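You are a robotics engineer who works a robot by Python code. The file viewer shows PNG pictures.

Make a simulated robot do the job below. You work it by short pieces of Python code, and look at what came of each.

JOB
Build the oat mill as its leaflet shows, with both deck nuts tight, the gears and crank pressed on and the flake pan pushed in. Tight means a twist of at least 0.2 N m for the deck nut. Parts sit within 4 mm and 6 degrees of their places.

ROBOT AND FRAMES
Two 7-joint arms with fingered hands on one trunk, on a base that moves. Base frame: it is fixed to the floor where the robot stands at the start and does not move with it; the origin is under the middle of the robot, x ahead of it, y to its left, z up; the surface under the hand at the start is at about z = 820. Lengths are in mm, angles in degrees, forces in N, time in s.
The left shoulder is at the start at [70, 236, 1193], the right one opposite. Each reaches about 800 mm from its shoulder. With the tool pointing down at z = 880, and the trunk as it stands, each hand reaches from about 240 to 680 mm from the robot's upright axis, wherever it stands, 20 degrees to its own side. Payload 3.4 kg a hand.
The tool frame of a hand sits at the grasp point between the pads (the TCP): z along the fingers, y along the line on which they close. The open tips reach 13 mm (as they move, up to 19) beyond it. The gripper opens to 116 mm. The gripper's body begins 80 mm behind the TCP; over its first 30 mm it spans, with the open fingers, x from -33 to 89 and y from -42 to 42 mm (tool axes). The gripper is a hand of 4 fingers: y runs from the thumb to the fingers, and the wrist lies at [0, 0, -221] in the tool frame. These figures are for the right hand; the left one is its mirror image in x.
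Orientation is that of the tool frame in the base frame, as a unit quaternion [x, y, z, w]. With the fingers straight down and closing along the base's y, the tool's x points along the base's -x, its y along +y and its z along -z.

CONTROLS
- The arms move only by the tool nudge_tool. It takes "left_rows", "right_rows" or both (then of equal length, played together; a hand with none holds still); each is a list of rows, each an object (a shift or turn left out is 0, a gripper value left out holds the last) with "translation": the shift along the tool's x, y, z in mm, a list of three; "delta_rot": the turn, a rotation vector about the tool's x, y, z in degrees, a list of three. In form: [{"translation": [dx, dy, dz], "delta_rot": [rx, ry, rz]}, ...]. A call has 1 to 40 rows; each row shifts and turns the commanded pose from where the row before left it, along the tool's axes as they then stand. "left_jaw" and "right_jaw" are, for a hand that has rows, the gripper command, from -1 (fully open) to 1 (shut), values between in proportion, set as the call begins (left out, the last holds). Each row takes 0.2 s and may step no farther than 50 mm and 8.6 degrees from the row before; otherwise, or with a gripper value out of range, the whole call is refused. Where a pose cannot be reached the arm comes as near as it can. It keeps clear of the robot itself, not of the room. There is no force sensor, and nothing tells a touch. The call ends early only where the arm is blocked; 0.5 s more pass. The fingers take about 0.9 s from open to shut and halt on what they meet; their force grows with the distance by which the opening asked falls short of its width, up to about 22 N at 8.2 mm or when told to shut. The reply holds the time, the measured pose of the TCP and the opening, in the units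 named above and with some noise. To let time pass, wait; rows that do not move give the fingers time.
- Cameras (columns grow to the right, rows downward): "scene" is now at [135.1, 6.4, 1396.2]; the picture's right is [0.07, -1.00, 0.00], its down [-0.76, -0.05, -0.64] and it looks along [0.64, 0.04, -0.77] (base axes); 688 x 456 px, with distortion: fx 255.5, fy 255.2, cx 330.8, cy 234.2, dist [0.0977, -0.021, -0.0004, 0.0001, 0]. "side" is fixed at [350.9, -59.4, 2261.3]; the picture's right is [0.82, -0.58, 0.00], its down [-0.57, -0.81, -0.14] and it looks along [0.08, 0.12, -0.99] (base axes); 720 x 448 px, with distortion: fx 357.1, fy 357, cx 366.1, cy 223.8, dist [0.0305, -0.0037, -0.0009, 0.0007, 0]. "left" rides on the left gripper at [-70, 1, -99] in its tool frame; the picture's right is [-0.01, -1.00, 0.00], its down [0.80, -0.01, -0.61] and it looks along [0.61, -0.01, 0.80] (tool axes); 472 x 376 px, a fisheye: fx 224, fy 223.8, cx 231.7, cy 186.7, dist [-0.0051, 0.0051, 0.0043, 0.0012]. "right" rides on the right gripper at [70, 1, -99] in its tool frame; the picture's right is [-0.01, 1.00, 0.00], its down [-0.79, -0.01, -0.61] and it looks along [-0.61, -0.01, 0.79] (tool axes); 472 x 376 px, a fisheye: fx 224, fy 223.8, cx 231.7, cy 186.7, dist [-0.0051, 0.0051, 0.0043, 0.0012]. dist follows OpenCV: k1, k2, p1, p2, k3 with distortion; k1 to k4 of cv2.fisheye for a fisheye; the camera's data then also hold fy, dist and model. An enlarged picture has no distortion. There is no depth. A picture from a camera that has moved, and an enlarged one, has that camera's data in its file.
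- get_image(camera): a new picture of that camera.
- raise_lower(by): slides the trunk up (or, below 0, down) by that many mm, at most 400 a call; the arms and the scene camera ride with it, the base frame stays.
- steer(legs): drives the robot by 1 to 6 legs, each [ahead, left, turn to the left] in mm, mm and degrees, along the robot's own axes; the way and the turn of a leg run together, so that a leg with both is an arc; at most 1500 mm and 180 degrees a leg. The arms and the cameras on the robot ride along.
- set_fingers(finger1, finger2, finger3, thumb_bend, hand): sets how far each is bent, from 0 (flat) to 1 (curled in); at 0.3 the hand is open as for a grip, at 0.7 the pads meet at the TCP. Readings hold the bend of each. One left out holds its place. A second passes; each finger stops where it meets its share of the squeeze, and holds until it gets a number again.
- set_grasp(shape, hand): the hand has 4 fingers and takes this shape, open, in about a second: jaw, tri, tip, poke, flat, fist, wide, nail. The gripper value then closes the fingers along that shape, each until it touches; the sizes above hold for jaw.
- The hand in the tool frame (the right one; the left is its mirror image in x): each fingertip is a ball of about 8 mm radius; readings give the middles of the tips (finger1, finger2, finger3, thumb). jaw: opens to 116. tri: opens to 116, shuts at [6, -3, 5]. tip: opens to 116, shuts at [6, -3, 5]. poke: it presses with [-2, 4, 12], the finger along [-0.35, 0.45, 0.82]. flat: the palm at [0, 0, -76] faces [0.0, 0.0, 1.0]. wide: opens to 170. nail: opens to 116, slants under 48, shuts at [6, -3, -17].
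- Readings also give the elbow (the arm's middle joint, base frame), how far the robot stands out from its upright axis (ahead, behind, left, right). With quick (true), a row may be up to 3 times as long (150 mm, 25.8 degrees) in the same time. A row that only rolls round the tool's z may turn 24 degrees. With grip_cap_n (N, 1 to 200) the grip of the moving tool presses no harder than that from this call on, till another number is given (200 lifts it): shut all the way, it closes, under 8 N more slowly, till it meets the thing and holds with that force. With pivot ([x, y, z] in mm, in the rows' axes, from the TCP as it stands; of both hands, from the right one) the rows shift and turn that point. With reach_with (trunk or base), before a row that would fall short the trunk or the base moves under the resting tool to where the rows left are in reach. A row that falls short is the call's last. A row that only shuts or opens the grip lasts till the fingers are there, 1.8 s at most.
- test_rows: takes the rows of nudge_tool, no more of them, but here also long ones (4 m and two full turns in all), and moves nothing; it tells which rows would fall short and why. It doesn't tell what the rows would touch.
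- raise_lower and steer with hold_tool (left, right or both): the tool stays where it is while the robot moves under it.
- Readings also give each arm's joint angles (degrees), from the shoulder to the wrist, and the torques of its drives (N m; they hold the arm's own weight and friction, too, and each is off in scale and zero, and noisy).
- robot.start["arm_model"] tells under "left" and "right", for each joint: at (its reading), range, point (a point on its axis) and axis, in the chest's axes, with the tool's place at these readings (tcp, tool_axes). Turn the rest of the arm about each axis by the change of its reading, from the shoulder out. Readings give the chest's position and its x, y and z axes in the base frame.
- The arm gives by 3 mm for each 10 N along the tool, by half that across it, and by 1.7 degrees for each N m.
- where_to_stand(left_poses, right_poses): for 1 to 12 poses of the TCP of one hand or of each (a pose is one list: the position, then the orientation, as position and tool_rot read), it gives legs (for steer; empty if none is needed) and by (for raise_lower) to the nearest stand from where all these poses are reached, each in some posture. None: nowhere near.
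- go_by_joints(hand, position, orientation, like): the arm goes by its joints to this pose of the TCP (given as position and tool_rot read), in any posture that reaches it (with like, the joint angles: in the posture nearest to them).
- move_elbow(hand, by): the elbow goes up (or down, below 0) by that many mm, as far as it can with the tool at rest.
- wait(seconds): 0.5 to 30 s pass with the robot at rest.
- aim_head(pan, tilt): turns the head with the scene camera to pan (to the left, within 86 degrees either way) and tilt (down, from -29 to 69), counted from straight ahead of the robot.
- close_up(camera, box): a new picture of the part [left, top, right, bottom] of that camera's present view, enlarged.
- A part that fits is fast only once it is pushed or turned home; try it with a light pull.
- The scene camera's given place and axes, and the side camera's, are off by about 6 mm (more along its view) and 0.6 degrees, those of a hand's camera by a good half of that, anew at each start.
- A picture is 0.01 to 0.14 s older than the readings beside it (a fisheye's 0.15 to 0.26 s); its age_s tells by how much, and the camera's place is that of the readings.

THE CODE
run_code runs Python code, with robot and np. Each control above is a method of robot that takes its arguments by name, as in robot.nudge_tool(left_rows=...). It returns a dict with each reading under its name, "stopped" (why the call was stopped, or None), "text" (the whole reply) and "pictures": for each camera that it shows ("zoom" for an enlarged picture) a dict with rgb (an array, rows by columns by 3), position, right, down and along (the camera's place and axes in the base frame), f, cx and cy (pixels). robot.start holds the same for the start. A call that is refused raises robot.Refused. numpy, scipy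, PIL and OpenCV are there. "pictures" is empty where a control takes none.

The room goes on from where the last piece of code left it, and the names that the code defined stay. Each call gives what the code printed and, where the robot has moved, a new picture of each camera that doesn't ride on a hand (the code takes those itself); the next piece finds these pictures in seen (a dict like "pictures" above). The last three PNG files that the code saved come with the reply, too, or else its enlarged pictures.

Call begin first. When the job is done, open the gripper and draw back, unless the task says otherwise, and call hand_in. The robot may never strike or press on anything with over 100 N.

Request:
begin()

```text
The code runs in /workdir/runs/start0.
clock: 0.0
left_position: [483.8, 284.5, 1151.6]
left_tool_rot: [0.0, 1.0, 0.0, -0.001]
left_finger_gap: 115.7
left_shape: jaw
left_bend: [0.3, 0.3, 0.3, 0.3]
left_fingertips: [[-18.8, 66.2, 4.8], [18.4, 66.7, 4.9], [18.2, -65.3, 4.7], [-18.1, -66.4, 5.4]]
left_joint angles: [102.3, 52.7, -74.3, 89.8, -82.0, 115.2, -50.1]
left_joint torques: [9.95, -1.54, 5.99, -1.18, -0.15, -0.19, 0.06]
left_elbow: [252.4, 434.2, 1241.3]
right_position: [504.1, -141.1, 1144.8]
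right_tool_rot: [0.0, 1.0, 0.0, -0.001]
right_finger_gap: 115.8
right_shape: jaw
right_bend: [0.3, 0.3, 0.3, 0.3]
right_fingertips: [[19.1, 66.0, 5.1], [-19.5, 66.3, 4.9], [-18.8, -66.8, 4.6], [19.0, -66.4, 4.8]]
right_joint angles: [101.2, 30.8, -74.5, 82.0, -82.9, 112.1, 144.0]
right_joint torques: [12.91, -0.22, 6.15, -1.3, 0.0, 0.07, 0.03]
right_elbow: [313.2, -351.4, 1246.4]
trunk travel left (down, up): [-700.0, 240.0]
robot x, y, heading: [-0.1, 1.9, -0.1]
stands out: [579.0, 263.0, 508.0, 424.0]
chest position: [2.7, 0.4, 1193.8]
chest axes: [[1.0, 0.0, -0.0031], [0.0, 1.0, -0.0005], [0.0031, 0.0005, 1.0]]
head pan, tilt: [4.0, 49.9]
at 0 s; pictures: scene, side
```

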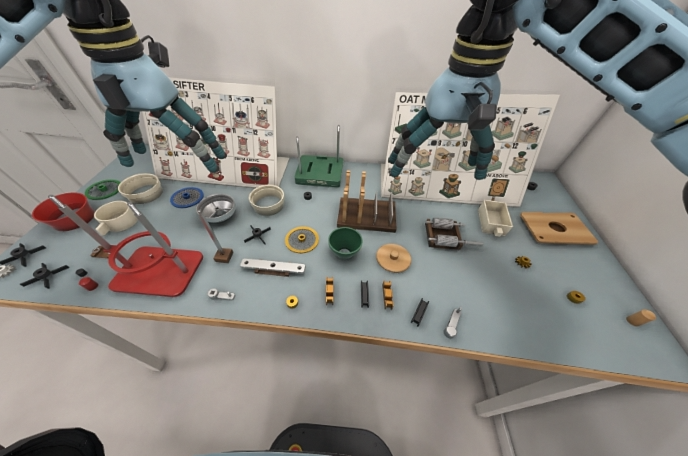

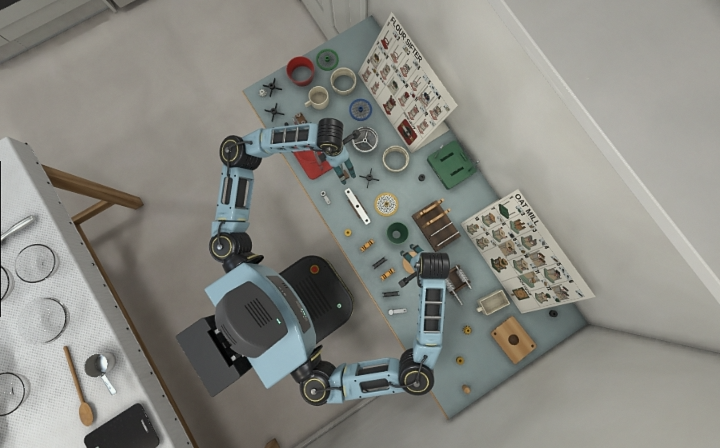

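```python
from PIL import Image
import cv2, json
def save(p, name, scale=1):
    im = Image.fromarray(np.asarray(p['rgb']).astype(np.uint8))
    if scale!=1: im = im.resize((int(im.width*scale), int(im.height*scale)), Image.LANCZOS)
    im.save(name)
print(robot.start.keys())
print(robot.start['arm_model'])
r = robot.close_up(camera='side', box=[455,180,605,320])
print(r['text']); print({k:(v if k!='rgb' else v.shape) for k,v in r['pictures']['zoom'].items()})
save(r['pictures']['zoom'],'a.png')
r = robot.close_up(camera='scene', box=[380,85,565,215])
save(r['pictures']['zoom'],'b.png')
r = robot.get_image(camera='right')
save(r['pictures']['right'],'c.png',2)
print({k:(v if k!='rgb' else v.shape) for k,v in r['pictures']['right'].items()})
```

```text
dict_keys(['stopped', 'text', 'clock', 'left_position', 'left_tool_rot', 'left_finger_gap', 'left_shape', 'left_bend', 'left_fingertips', 'left_joint angles', 'left_joint torques', 'left_elbow', 'right_position', 'right_tool_rot', 'right_finger_gap', 'right_shape', 'right_bend', 'right_fingertips', 'right_joint angles', 'right_joint torques', 'right_elbow', 'trunk travel left (down, up)', 'robot x, y, heading', 'stands out', 'chest position', 'chest axes', 'head pan, tilt', 'pictures', 'arm_model'])
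{'left': {'at': [102.27, 52.72, -74.28, 89.8, -81.98, 115.25, -50.08], 'range': [[-66.0, 170.0], [-23.0, 147.0], [-147.0, 147.0], [2.0, 144.0], [-164.0, 164.0], [-115.0, 115.0], [-172.0, 172.0]], 'point': [[66.3, 168.6, 0.4], [66.3, 235.5, 0.4], [114.8, 300.8, 11.2], [247.8, 436.4, 48.6], [331.9, 402.9, 94.0], [474.6, 283.1, 182.7], [474.9, 283.1, 127.7]], 'axis': [[0.0, -1.0, -0.0005], [-0.2156, -0.0005, 0.9765], [-0.5915, -0.7956, -0.131], [0.418, -0.1636, -0.8936], [-0.6917, 0.5804, -0.4298], [0.6415, 0.7671, 0.0035], [-0.005, -0.0004, 1.0]], 'slides': [False, False, False, False, False, False, False], 'tcp': [475.7, 283.2, -38.7], 'tool_axes': [[-1.0, -0.0003, -0.005], [-0.0003, 1.0, 0.0004], [0.005, 0.0004, -1.0]]}, 'right': {'at': [101.25, 30.75, -74.54, 82.04, -82.86, 112.1, 144.02], 'range': [[-66.0, 170.0], [-23.0, 147.0], [-147.0, 147.0], [2.0, 144.0], [-164.0, 164.0], [-115.0, 115.0], [-172.0, 172.0]], 'point': [[66.3, -169.8, 0.2], [66.3, -236.7, 0.2], [135.4, -278.7, 14.1], [309.0, -352.8, 57.0], [383.9, -297.9, 97.2], [495.9, -143.2, 175.5], [496.2, -143.2, 120.5]], 'axis': [[0.0, -1.0, -0.0005], [0.1981, 0.0005, -0.9802], [0.8424, -0.5114, 0.17], [-0.3245, -0.2296, 0.9176], [0.5427, 0.7493, 0.3795], [-0.809, 0.5878, -0.0036], [0.0049, 0.0006, -1.0]], 'slides': [False, False, False, False, False, False, False], 'tcp': [497.0, -143.1, -45.9], 'tool_axes': [[-1.0, 0.0003, -0.0049], [0.0003, 1.0, 0.0006], [0.0049, 0.0006, -1.0]]}}
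3.22 times; it has an f, cx and cy of its own
{'position': array([ 350.9,  -59.4, 2261.3]), 'right': array([ 0.8176, -0.5759,  0.    ]), 'down': array([-0.57  , -0.8092, -0.1426]), 'along': array([ 0.0821,  0.1166, -0.9898]), 'f': 1151.3, 'cx': -162.5, 'cy': 140.7, 'age_s': 0.029, 'rgb': (450, 720, 3)}
{'position': array([ 433.6, -141.3, 1244.8]), 'right': array([ 8.9e-03,  1.0e+00, -4.0e-04]), 'down': array([ 0.7953, -0.0069,  0.6061]), 'along': array([ 0.6061, -0.0058, -0.7954]), 'f': 224.0, 'cx': 231.7, 'cy': 186.7, 'fy': 223.8, 'dist': array([-0.0051,  0.0051,  0.0043,  0.0012]), 'model': 'fisheye', 'age_s': 0.165, 'rgb': (376, 472, 3)}
at 0 s; pictures: a.png, b.png, c.png
```

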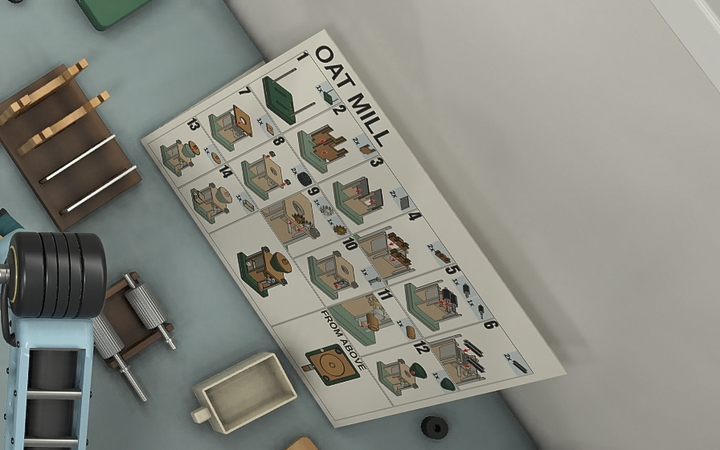

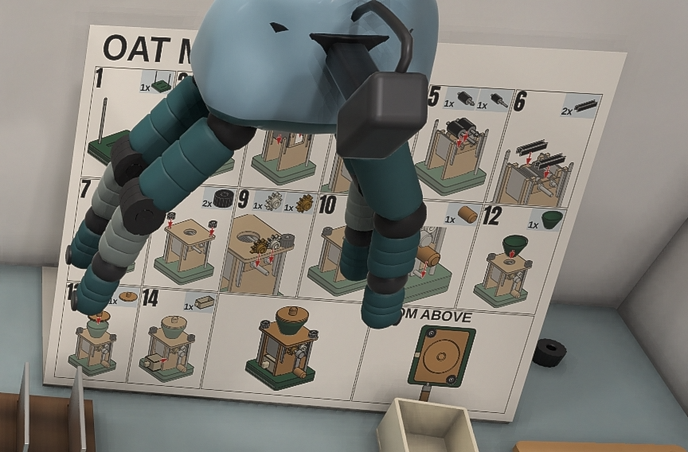

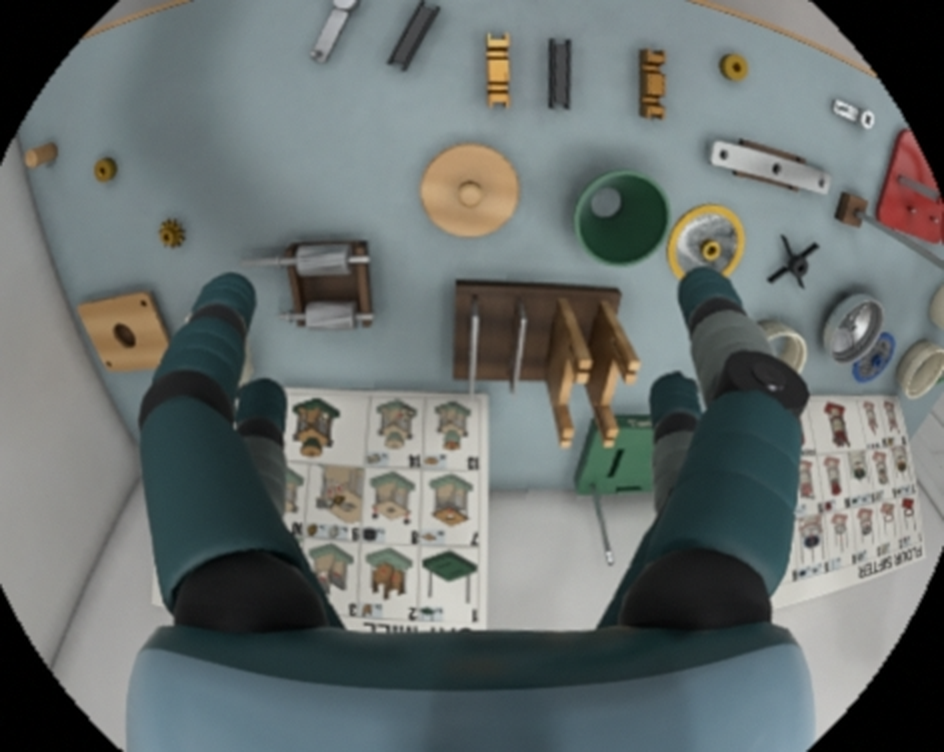

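```python
src = r'''
import numpy as np, cv2, time
from PIL import Image, ImageDraw
from scipy.spatial.transform import Rotation as Rot, Slerp
np.set_printoptions(precision=1, suppress=True, linewidth=160)
S = {}
def upd(r):
    for k,v in r.items():
        if k not in ('pictures','text'): S[k]=v
    return r
def pos(h): return np.array(S[h+'_position'],float)
def rot(h): return Rot.from_quat(S[h+'_tool_rot'])
def save(p, name, scale=1, flip=False):
    a = np.asarray(p['rgb'] if isinstance(p,dict) else p).astype(np.uint8)
    if flip: a=a[::-1,::-1]
    im = Image.fromarray(a)
    if scale!=1: im = im.resize((int(im.width*scale), int(im.height*scale)), Image.LANCZOS)
    im.save(name)
def ray(p,u,v):
    fx=p['f']; fy=p.get('fy',fx)
    if 'dist' in p and p['dist'] is not None:
        K=np.array([[fx,0,p['cx']],[0,fy,p['cy']],[0,0,1.]])
        pt=np.array([[[u,v]]],float)
        if p.get('model')=='fisheye': x,y=cv2.fisheye.undistortPoints(pt,K,np.array(p['dist'],float))[0,0]
        else: x,y=cv2.undistortPoints(pt,K,np.array(p['dist'],float))[0,0]
    else: x,y=(u-p['cx'])/fx,(v-p['cy'])/fy
    d=np.array(p['right'])*x+np.array(p['down'])*y+np.array(p['along'])
    return np.array(p['position'],float), d/np.linalg.norm(d)
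def hit(p,u,v,z):
    o,d=ray(p,u,v); return o+d*(z-o[2])/d[2]
def hitplane(p,u,v,p0,n):
    o,d=ray(p,u,v); n=np.array(n,float); return o+d*np.dot(np.array(p0)-o,n)/np.dot(d,n)
def proj(p,X):
    X=np.atleast_2d(np.array(X,float))-np.array(p['position'])
    c=np.stack([X@np.array(p['right']),X@np.array(p['down']),X@np.array(p['along'])],1)
    fx=p['f']; fy=p.get('fy',fx)
    K=np.array([[fx,0,p['cx']],[0,fy,p['cy']],[0,0,1.]])
    if 'dist' in p and p['dist'] is not None:
        if p.get('model')=='fisheye': o=cv2.fisheye.projectPoints(c[None],np.zeros(3),np.zeros(3),K,np.array(p['dist'],float))[0][0]
        else: o=cv2.projectPoints(c,np.zeros(3),np.zeros(3),K,np.array(p['dist'],float))[0][:,0]
    else: o=np.stack([c[:,0]/c[:,2]*fx+p['cx'],c[:,1]/c[:,2]*fy+p['cy']],1)
    return o
def tri(*obs):
    A=np.zeros((3,3));b=np.zeros(3);rs=[]
    for p,u,v in obs:
        o,d=ray(p,u,v);M=np.eye(3)-np.outer(d,d);A+=M;b+=M@o;rs.append((o,M))
    X=np.linalg.solve(A,b)
    return X,[round(float(np.linalg.norm(M@(X-o))),1) for o,M in rs]
def img(c):
    r=robot.get_image(camera=c); return r['pictures'][c]
def zoom(c,box):
    r=robot.close_up(camera=c,box=[int(round(b)) for b in box]); return r['pictures']['zoom']
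def down(yaw=0):
    return Rot.from_euler('z',yaw,degrees=True)*Rot.from_quat([0,1,0,0])
'''
open('h1.py','w').write(src)
exec(src)
upd(robot.start)
r=upd(robot.nudge_tool(right_rows=[{'translation':[25,-40,-5]}]*6))
print(r['text'])
z=zoom('scene',[380,85,565,215]); save(z,'a.png',1.5)
```

```text
clock: 2.0
left_position: [481.5, 282.8, 1151.4]
left_tool_rot: [0.0, 1.0, 0.0, -0.001]
left_finger_gap: 115.7
left_shape: jaw
left_bend: [0.3, 0.3, 0.3, 0.3]
left_fingertips: [[-18.8, 66.2, 4.8], [18.4, 66.7, 4.9], [18.2, -65.3, 4.7], [-18.1, -66.4, 5.4]]
left_joint angles: [102.3, 52.5, -74.3, 89.3, -82.0, 115.3, -50.3]
left_joint torques: [9.82, -0.9, 5.78, -0.96, -0.15, -0.12, 0.09]
left_elbow: [251.6, 435.7, 1238.6]
right_position: [354.4, -380.8, 1173.6]
right_tool_rot: [0.0, 1.0, 0.002, -0.001]
right_finger_gap: 115.8
right_shape: jaw
right_bend: [0.3, 0.3, 0.3, 0.3]
right_fingertips: [[19.1, 66.0, 5.1], [-19.5, 66.3, 4.9], [-18.8, -66.8, 4.6], [19.0, -66.4, 4.8]]
right_joint angles: [161.2, 79.7, -128.4, 110.5, -67.4, 115.7, 121.9]
right_joint torques: [6.04, -9.23, 5.37, -1.92, -0.05, 0.17, 0.02]
right_elbow: [108.6, -502.7, 1253.3]
right joints allow a turn about the tool's z of: [50.0, -290.0]
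trunk travel left (down, up): [-700.0, 240.0]
robot x, y, heading: [-0.1, 1.9, -0.1]
stands out: [579.0, 263.0, 506.0, 568.0]
chest position: [2.0, -1.2, 1191.7]
chest axes: [[1.0, 0.0, -0.0022], [0.0, 1.0, 0.0005], [0.0022, -0.0005, 1.0]]
head pan, tilt: [4.0, 49.9]
at 2 s; pictures: scene, side, a.png
```

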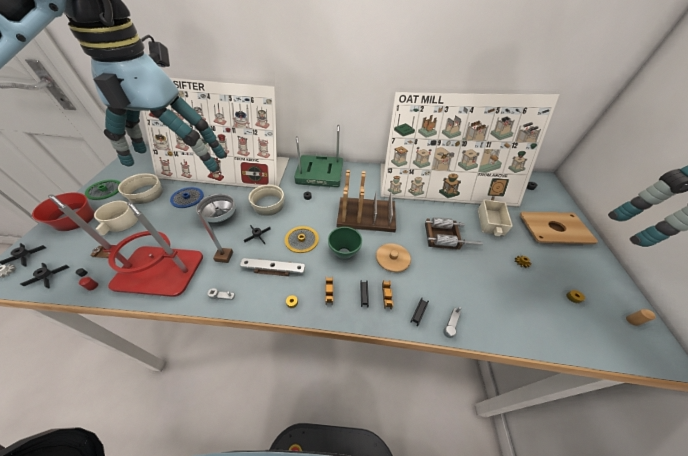

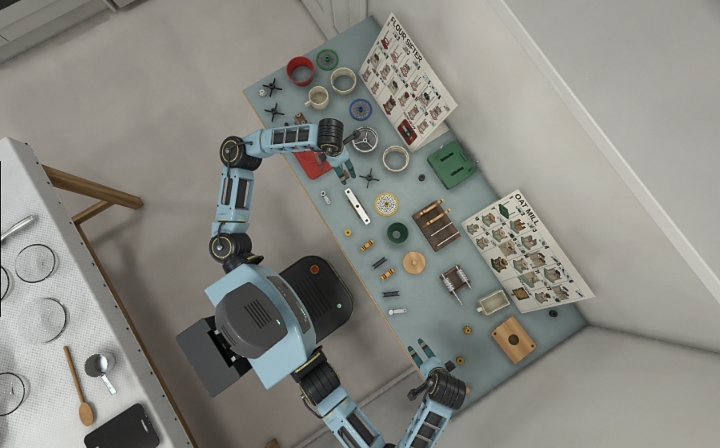

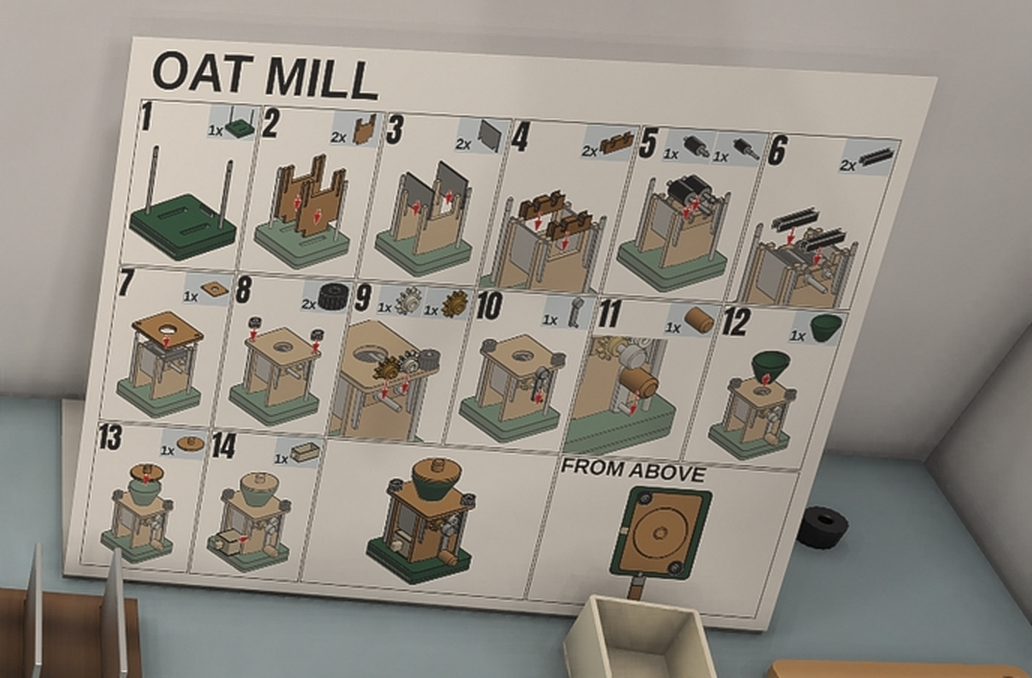

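```python
save(zoom('scene',[388,98,478,158]),'a.png',2)
save(zoom('scene',[460,100,550,160]),'b.png',2)
save(zoom('scene',[385,138,475,198]),'c.png',2)
```

```text
at 2 s; pictures: a.png, b.png, c.png
```

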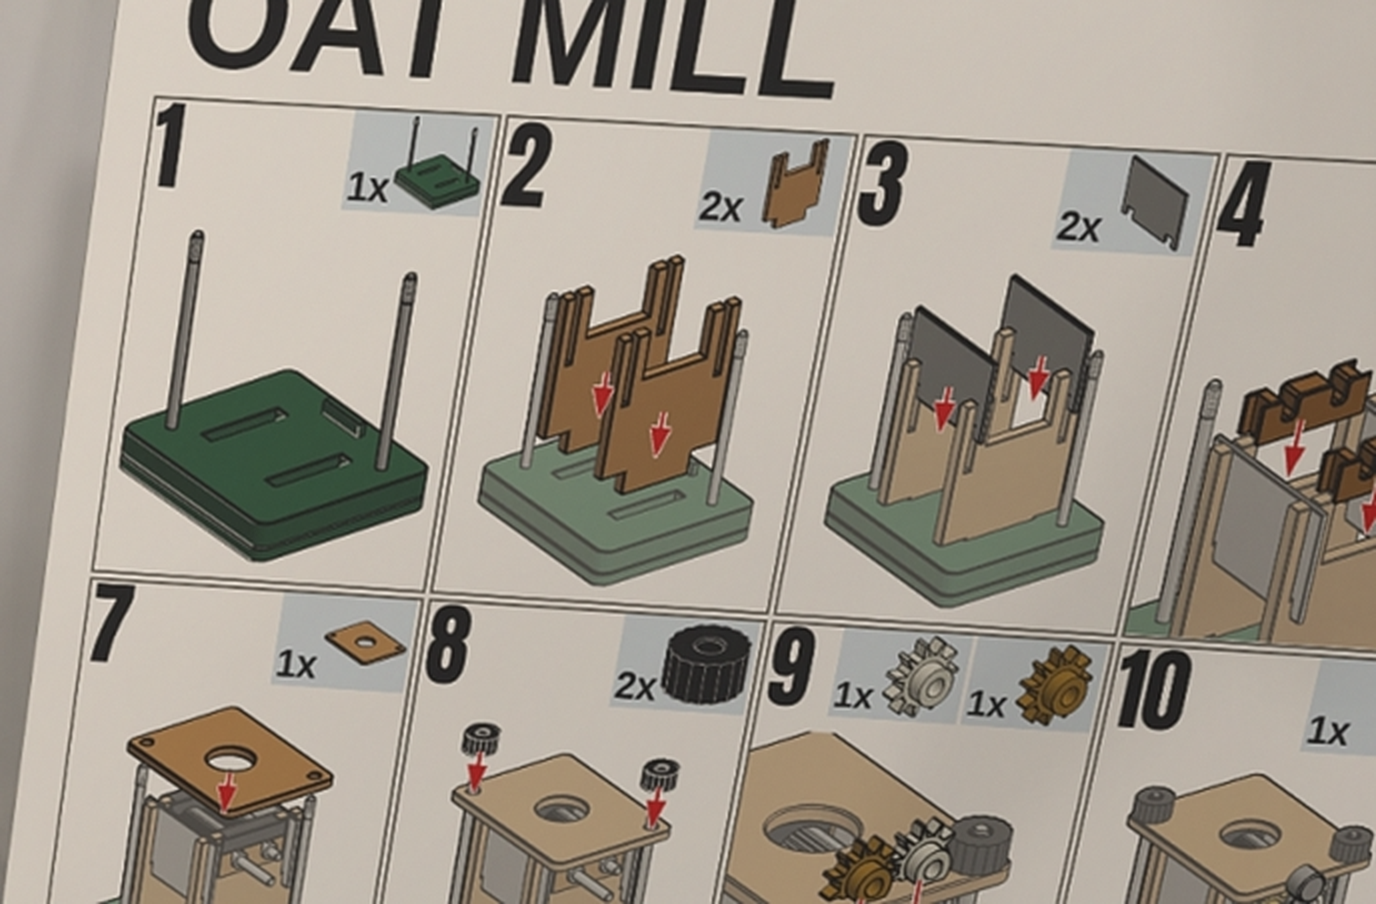

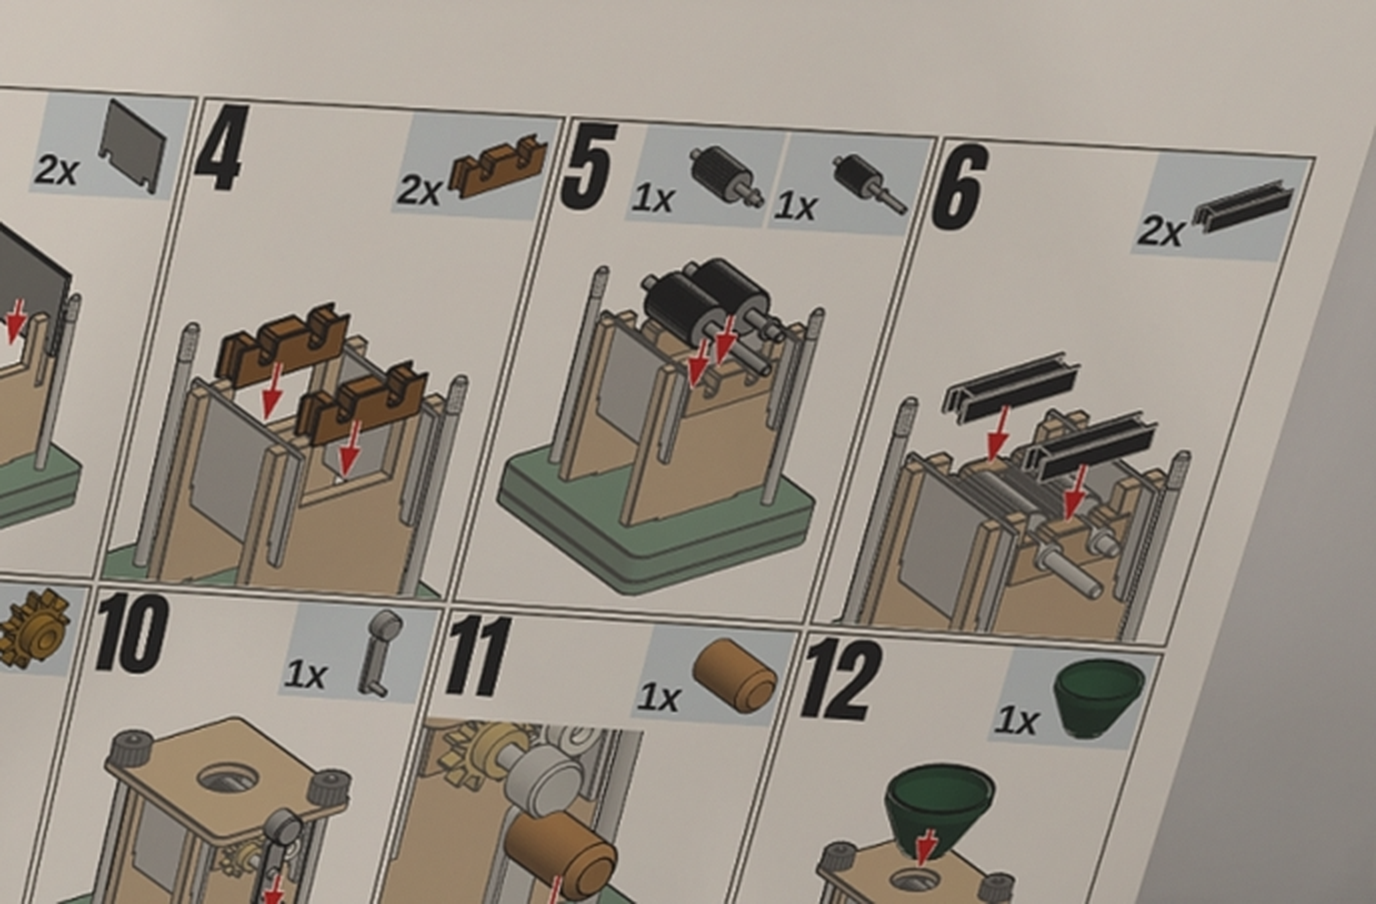

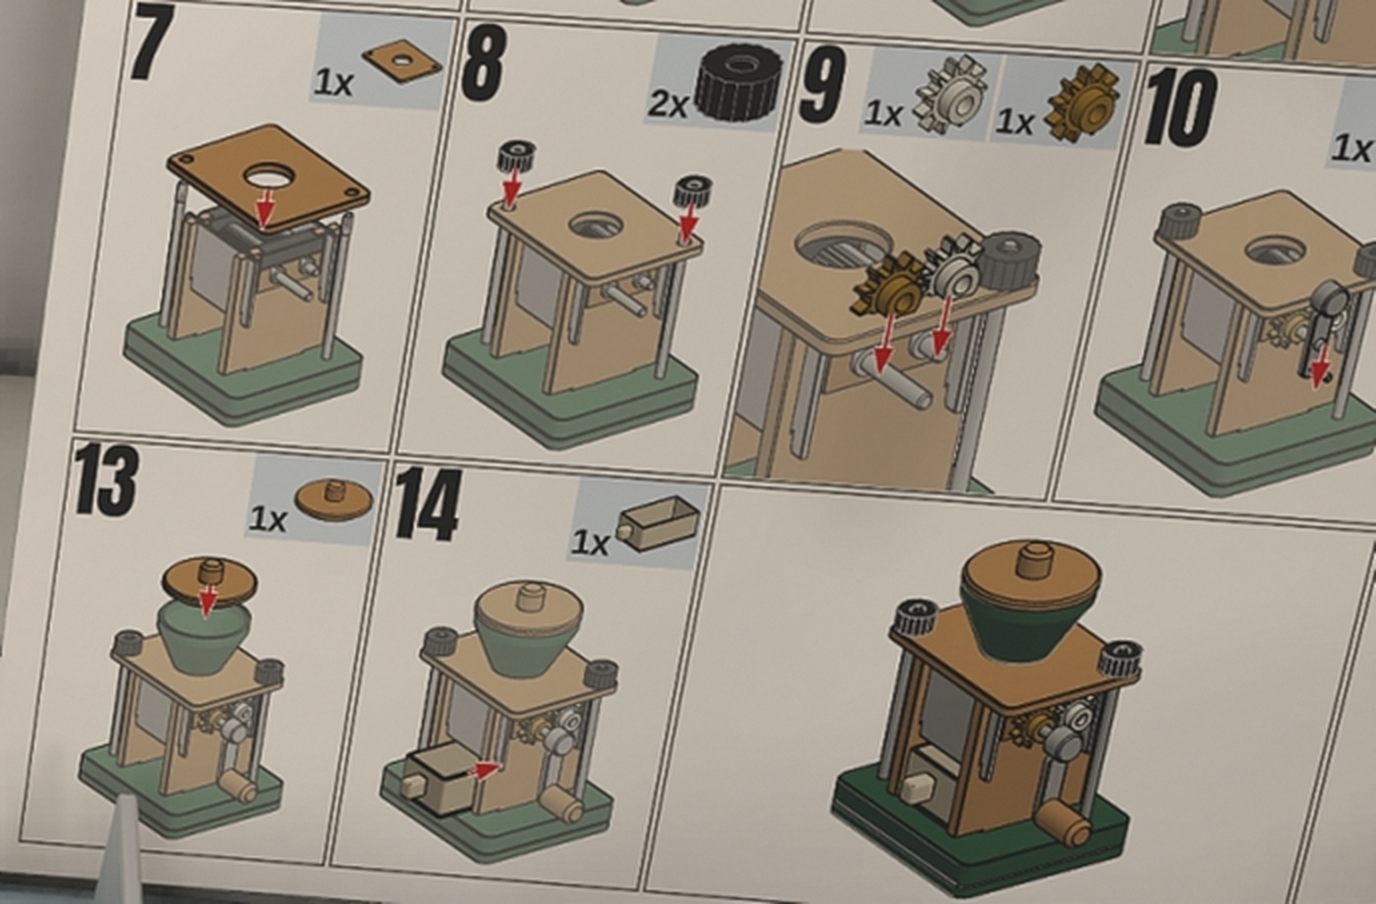

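```python
save(zoom('scene',[445,140,540,205]),'a.png',2)
save(zoom('scene',[280,115,410,240]),'b.png',2)
save(zoom('scene',[410,175,610,290]),'c.png',2)
```

```text
at 2 s; pictures: a.png, b.png, c.png
```

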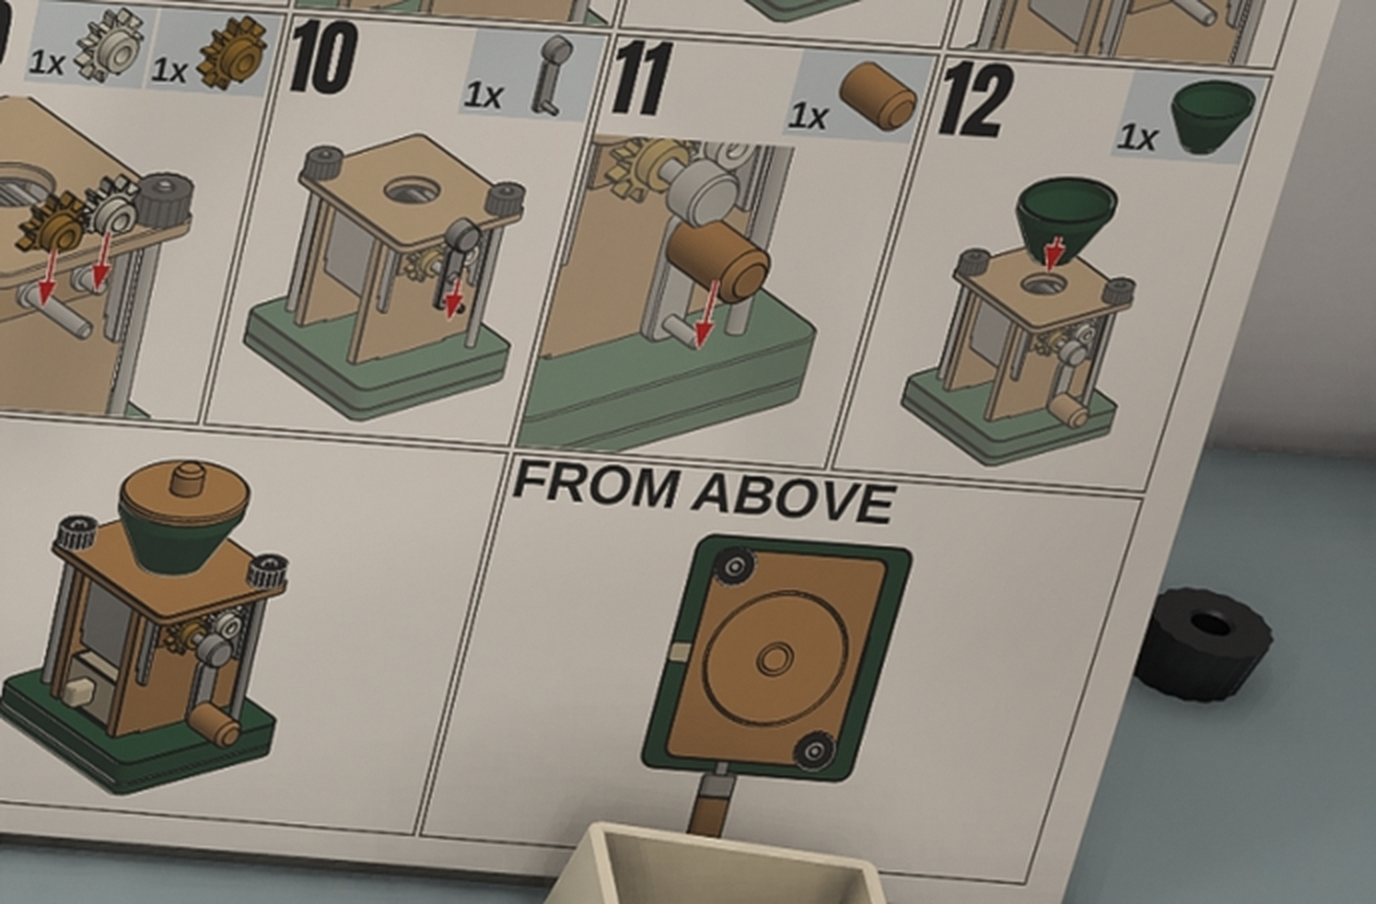

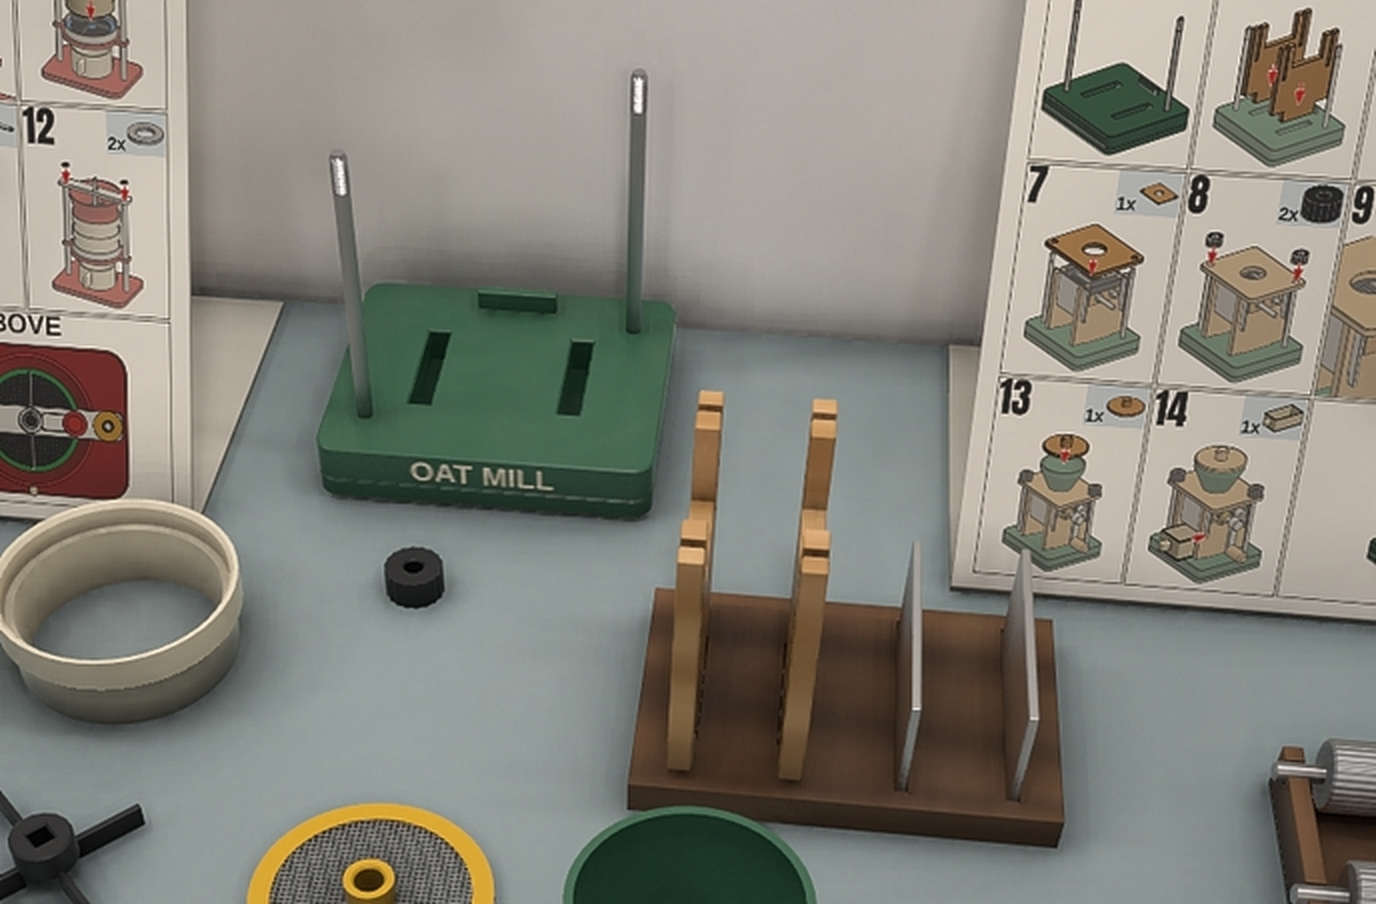

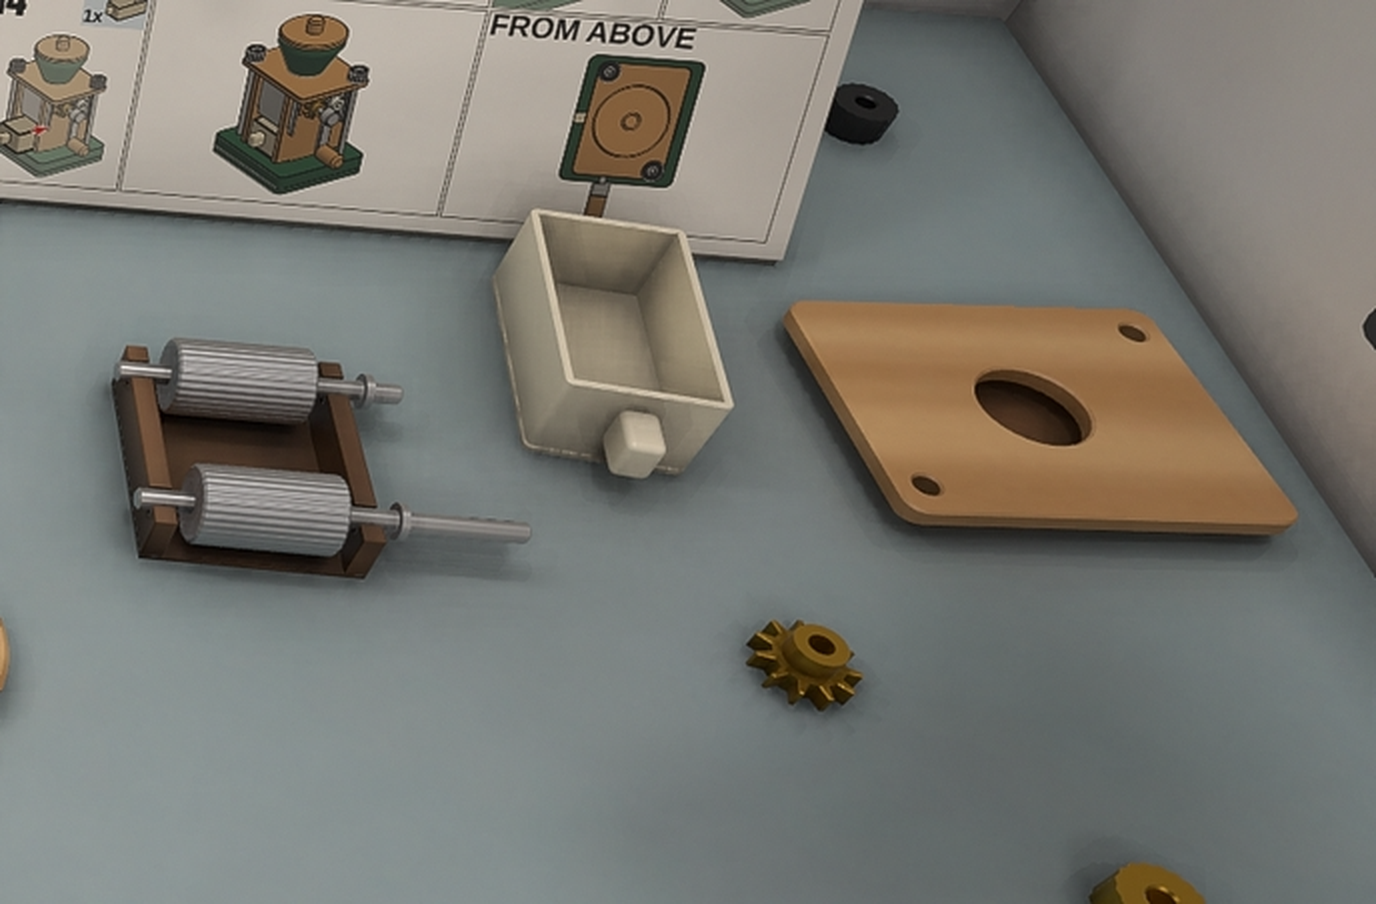

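```python
save(zoom('scene',[270,215,480,350]),'a.png',2)
save(zoom('scene',[500,235,670,340]),'b.png',2)
save(zoom('scene',[0,160,250,320]),'c.png',2)
```

```text
at 2 s; pictures: a.png, b.png, c.png
```

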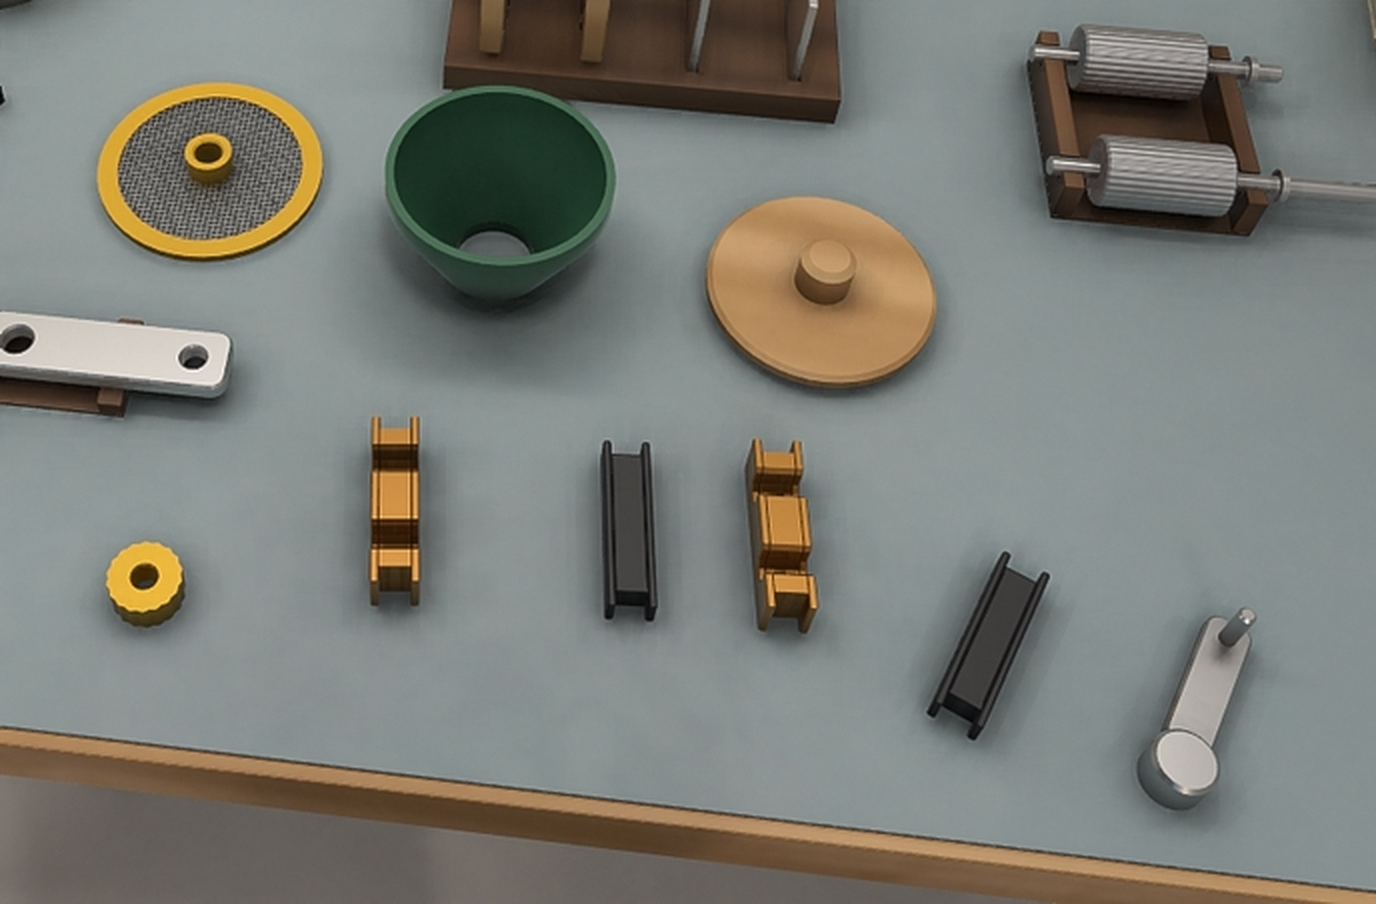

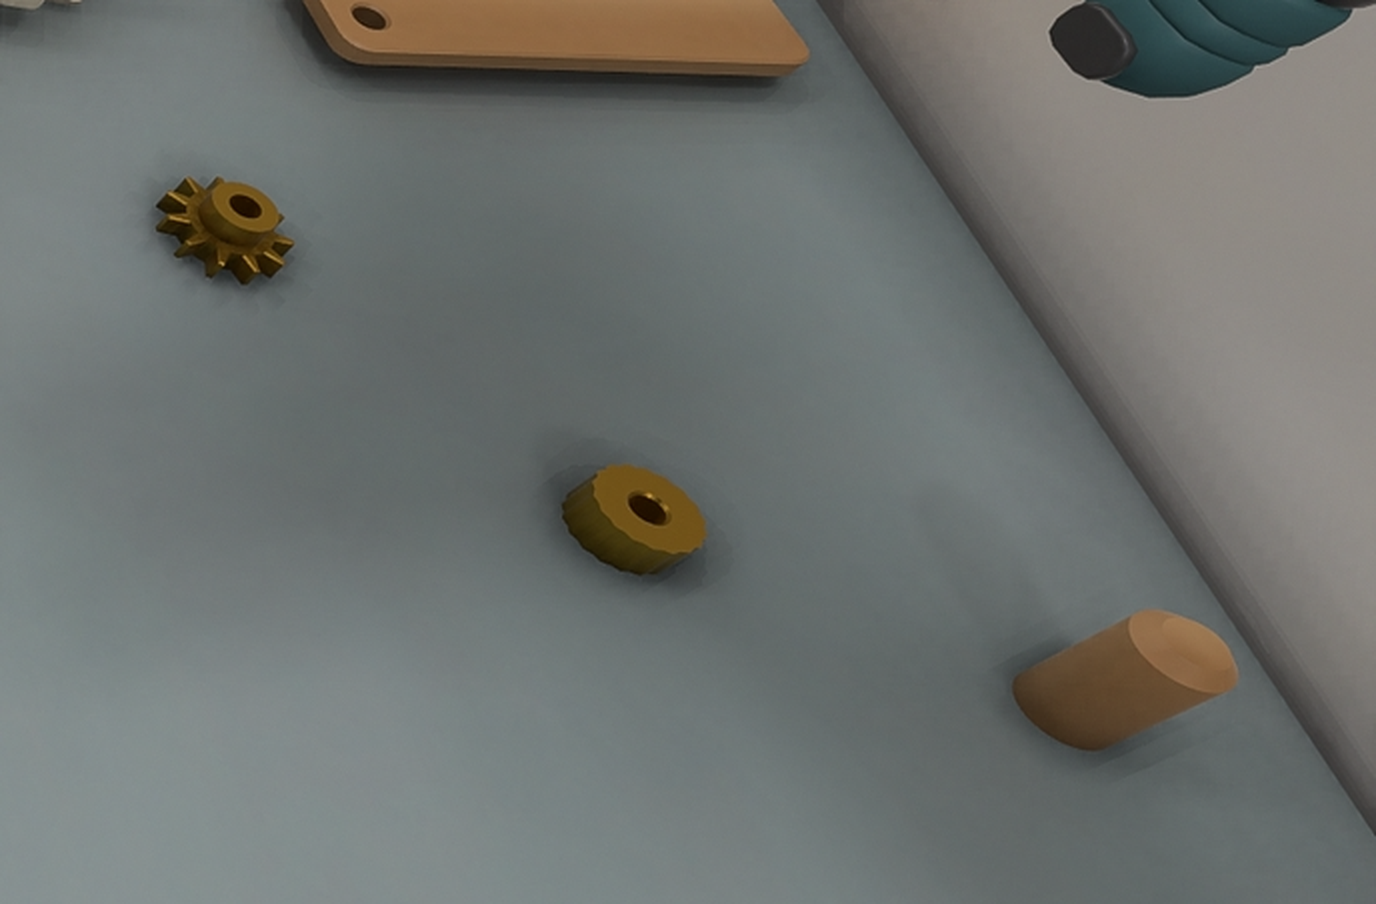

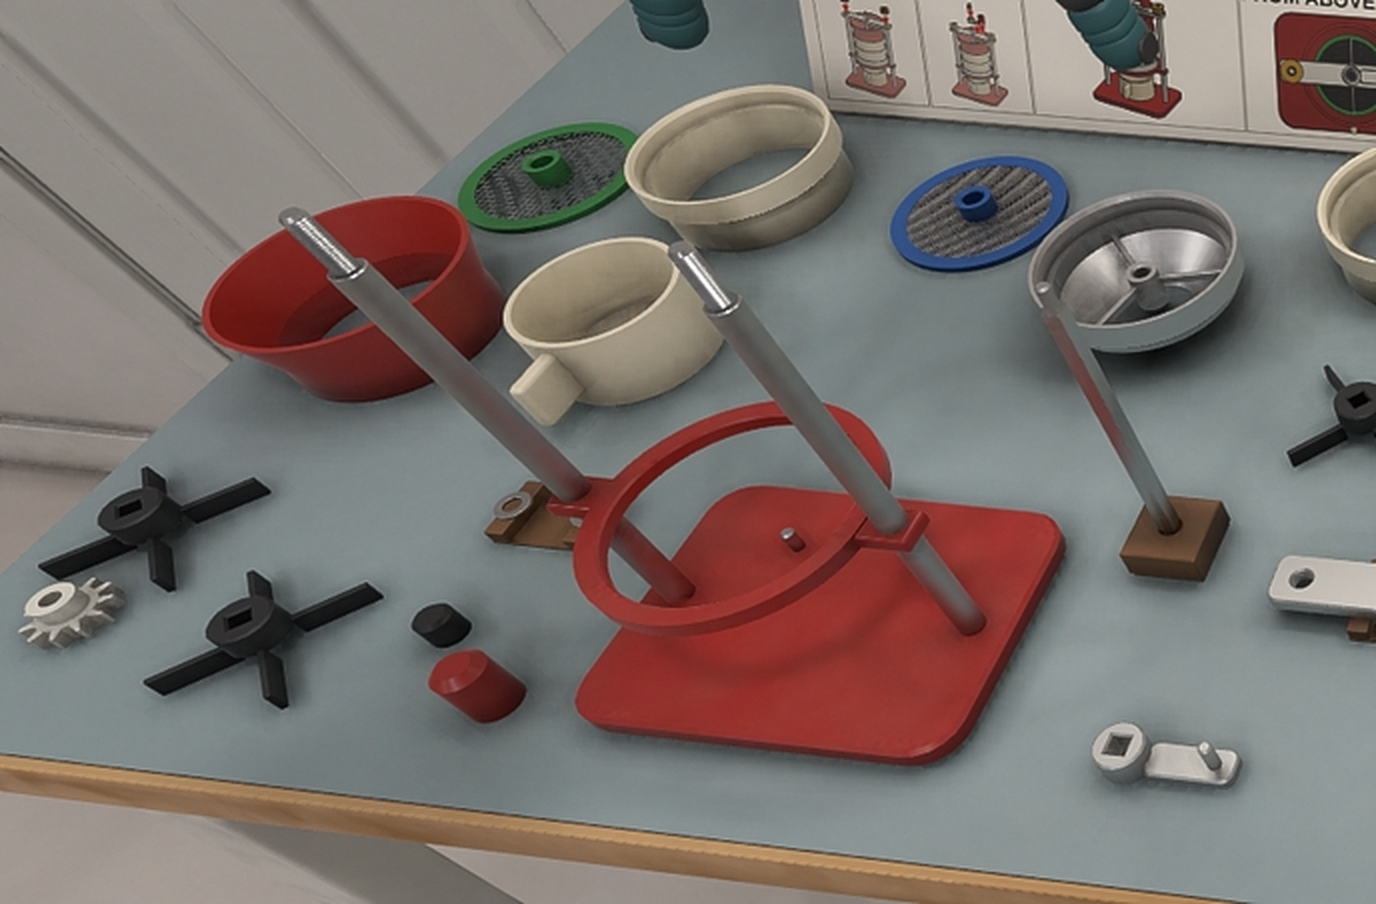

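```python
sc=img('scene'); sd=img('side')
print({k:v for k,v in sc.items() if k!='rgb'})
pts={'base_fl':(295,183),'base_fr':(343,187),'base_br':(345,165),'nut1':(308,196),'nut2':(532,186),'rack_fl':(336,226),'rack_fr':(396,232),'hopper':(345,256),'lid':(394,258),'bear1':(329,293),'bear2':(389,295),'cap1':(365,295),'cap2':(420,313),'crank':(453,322),'rollers':(445,238),'pan':(496,222),'deck':(559,229),'gearY':(523,262),'handle':(634,320),'gearW':(5,271),'edgeL':(0,300),'edgeM':(344,331),'edgeR':(687,382),'wall':(360,165),'corner':(555,171),'leafBL':(386,197),'leafBR':(520,207)}
for k,(u,v) in pts.items(): print(k,hit(sc,u,v,820))
save(zoom('side',[400,125,500,255]),'a.png',2)
save(zoom('side',[360,235,600,385]),'b.png',2)
```

```text
{'position': array([ 133.8,    5. , 1395.6]), 'right': array([ 0.1, -1. , -0. ]), 'down': array([-0.8, -0.1, -0.6]), 'along': array([ 0.6,  0. , -0.8]), 'f': 255.5, 'cx': 330.8, 'cy': 234.2, 'fy': 255.2, 'dist': array([ 0.1, -0. , -0. ,  0. ,  0. ]), 'model': 'radial', 'age_s': 0.048}
base_fl [841.3 181.  820. ]
base_fr [831.8  11.9 820. ]
base_br [959.5   9.5 820. ]
nut1 [777.3 127.1 820. ]
nut2 [ 868.2 -607.3  820. ]
rack_fl [649.   25.7 820. ]
rack_fr [ 637.3 -151.7  820. ]
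hopper [540.4  -5.2 820. ]
lid [ 543.4 -137.7  820. ]
bear1 [427.1  30.3 820. ]
bear2 [ 432.7 -115.5  820. ]
cap1 [428.2 -57.5 820. ]
cap2 [ 393.5 -182.1  820. ]
crank [ 379.1 -250.6  820. ]
rollers [ 624.  -286.8  820. ]
pan [ 696.3 -444.3  820. ]
deck [ 679.1 -601.5  820. ]
gearY [ 556.2 -463.   820. ]
handle [ 420.8 -625.   820. ]
gearW [444.4 817.9 820. ]
edgeL [371.6 765.  820. ]
edgeM [338.9  -9.5 820. ]
edgeR [ 305.6 -640.3  820. ]
wall [963.  -46.8 820. ]
corner [ 952.5 -711.1  820. ]
leafBL [ 789.6 -132.7  820. ]
leafBR [ 764.8 -533.8  820. ]
at 2 s; pictures: a.png, b.png
```

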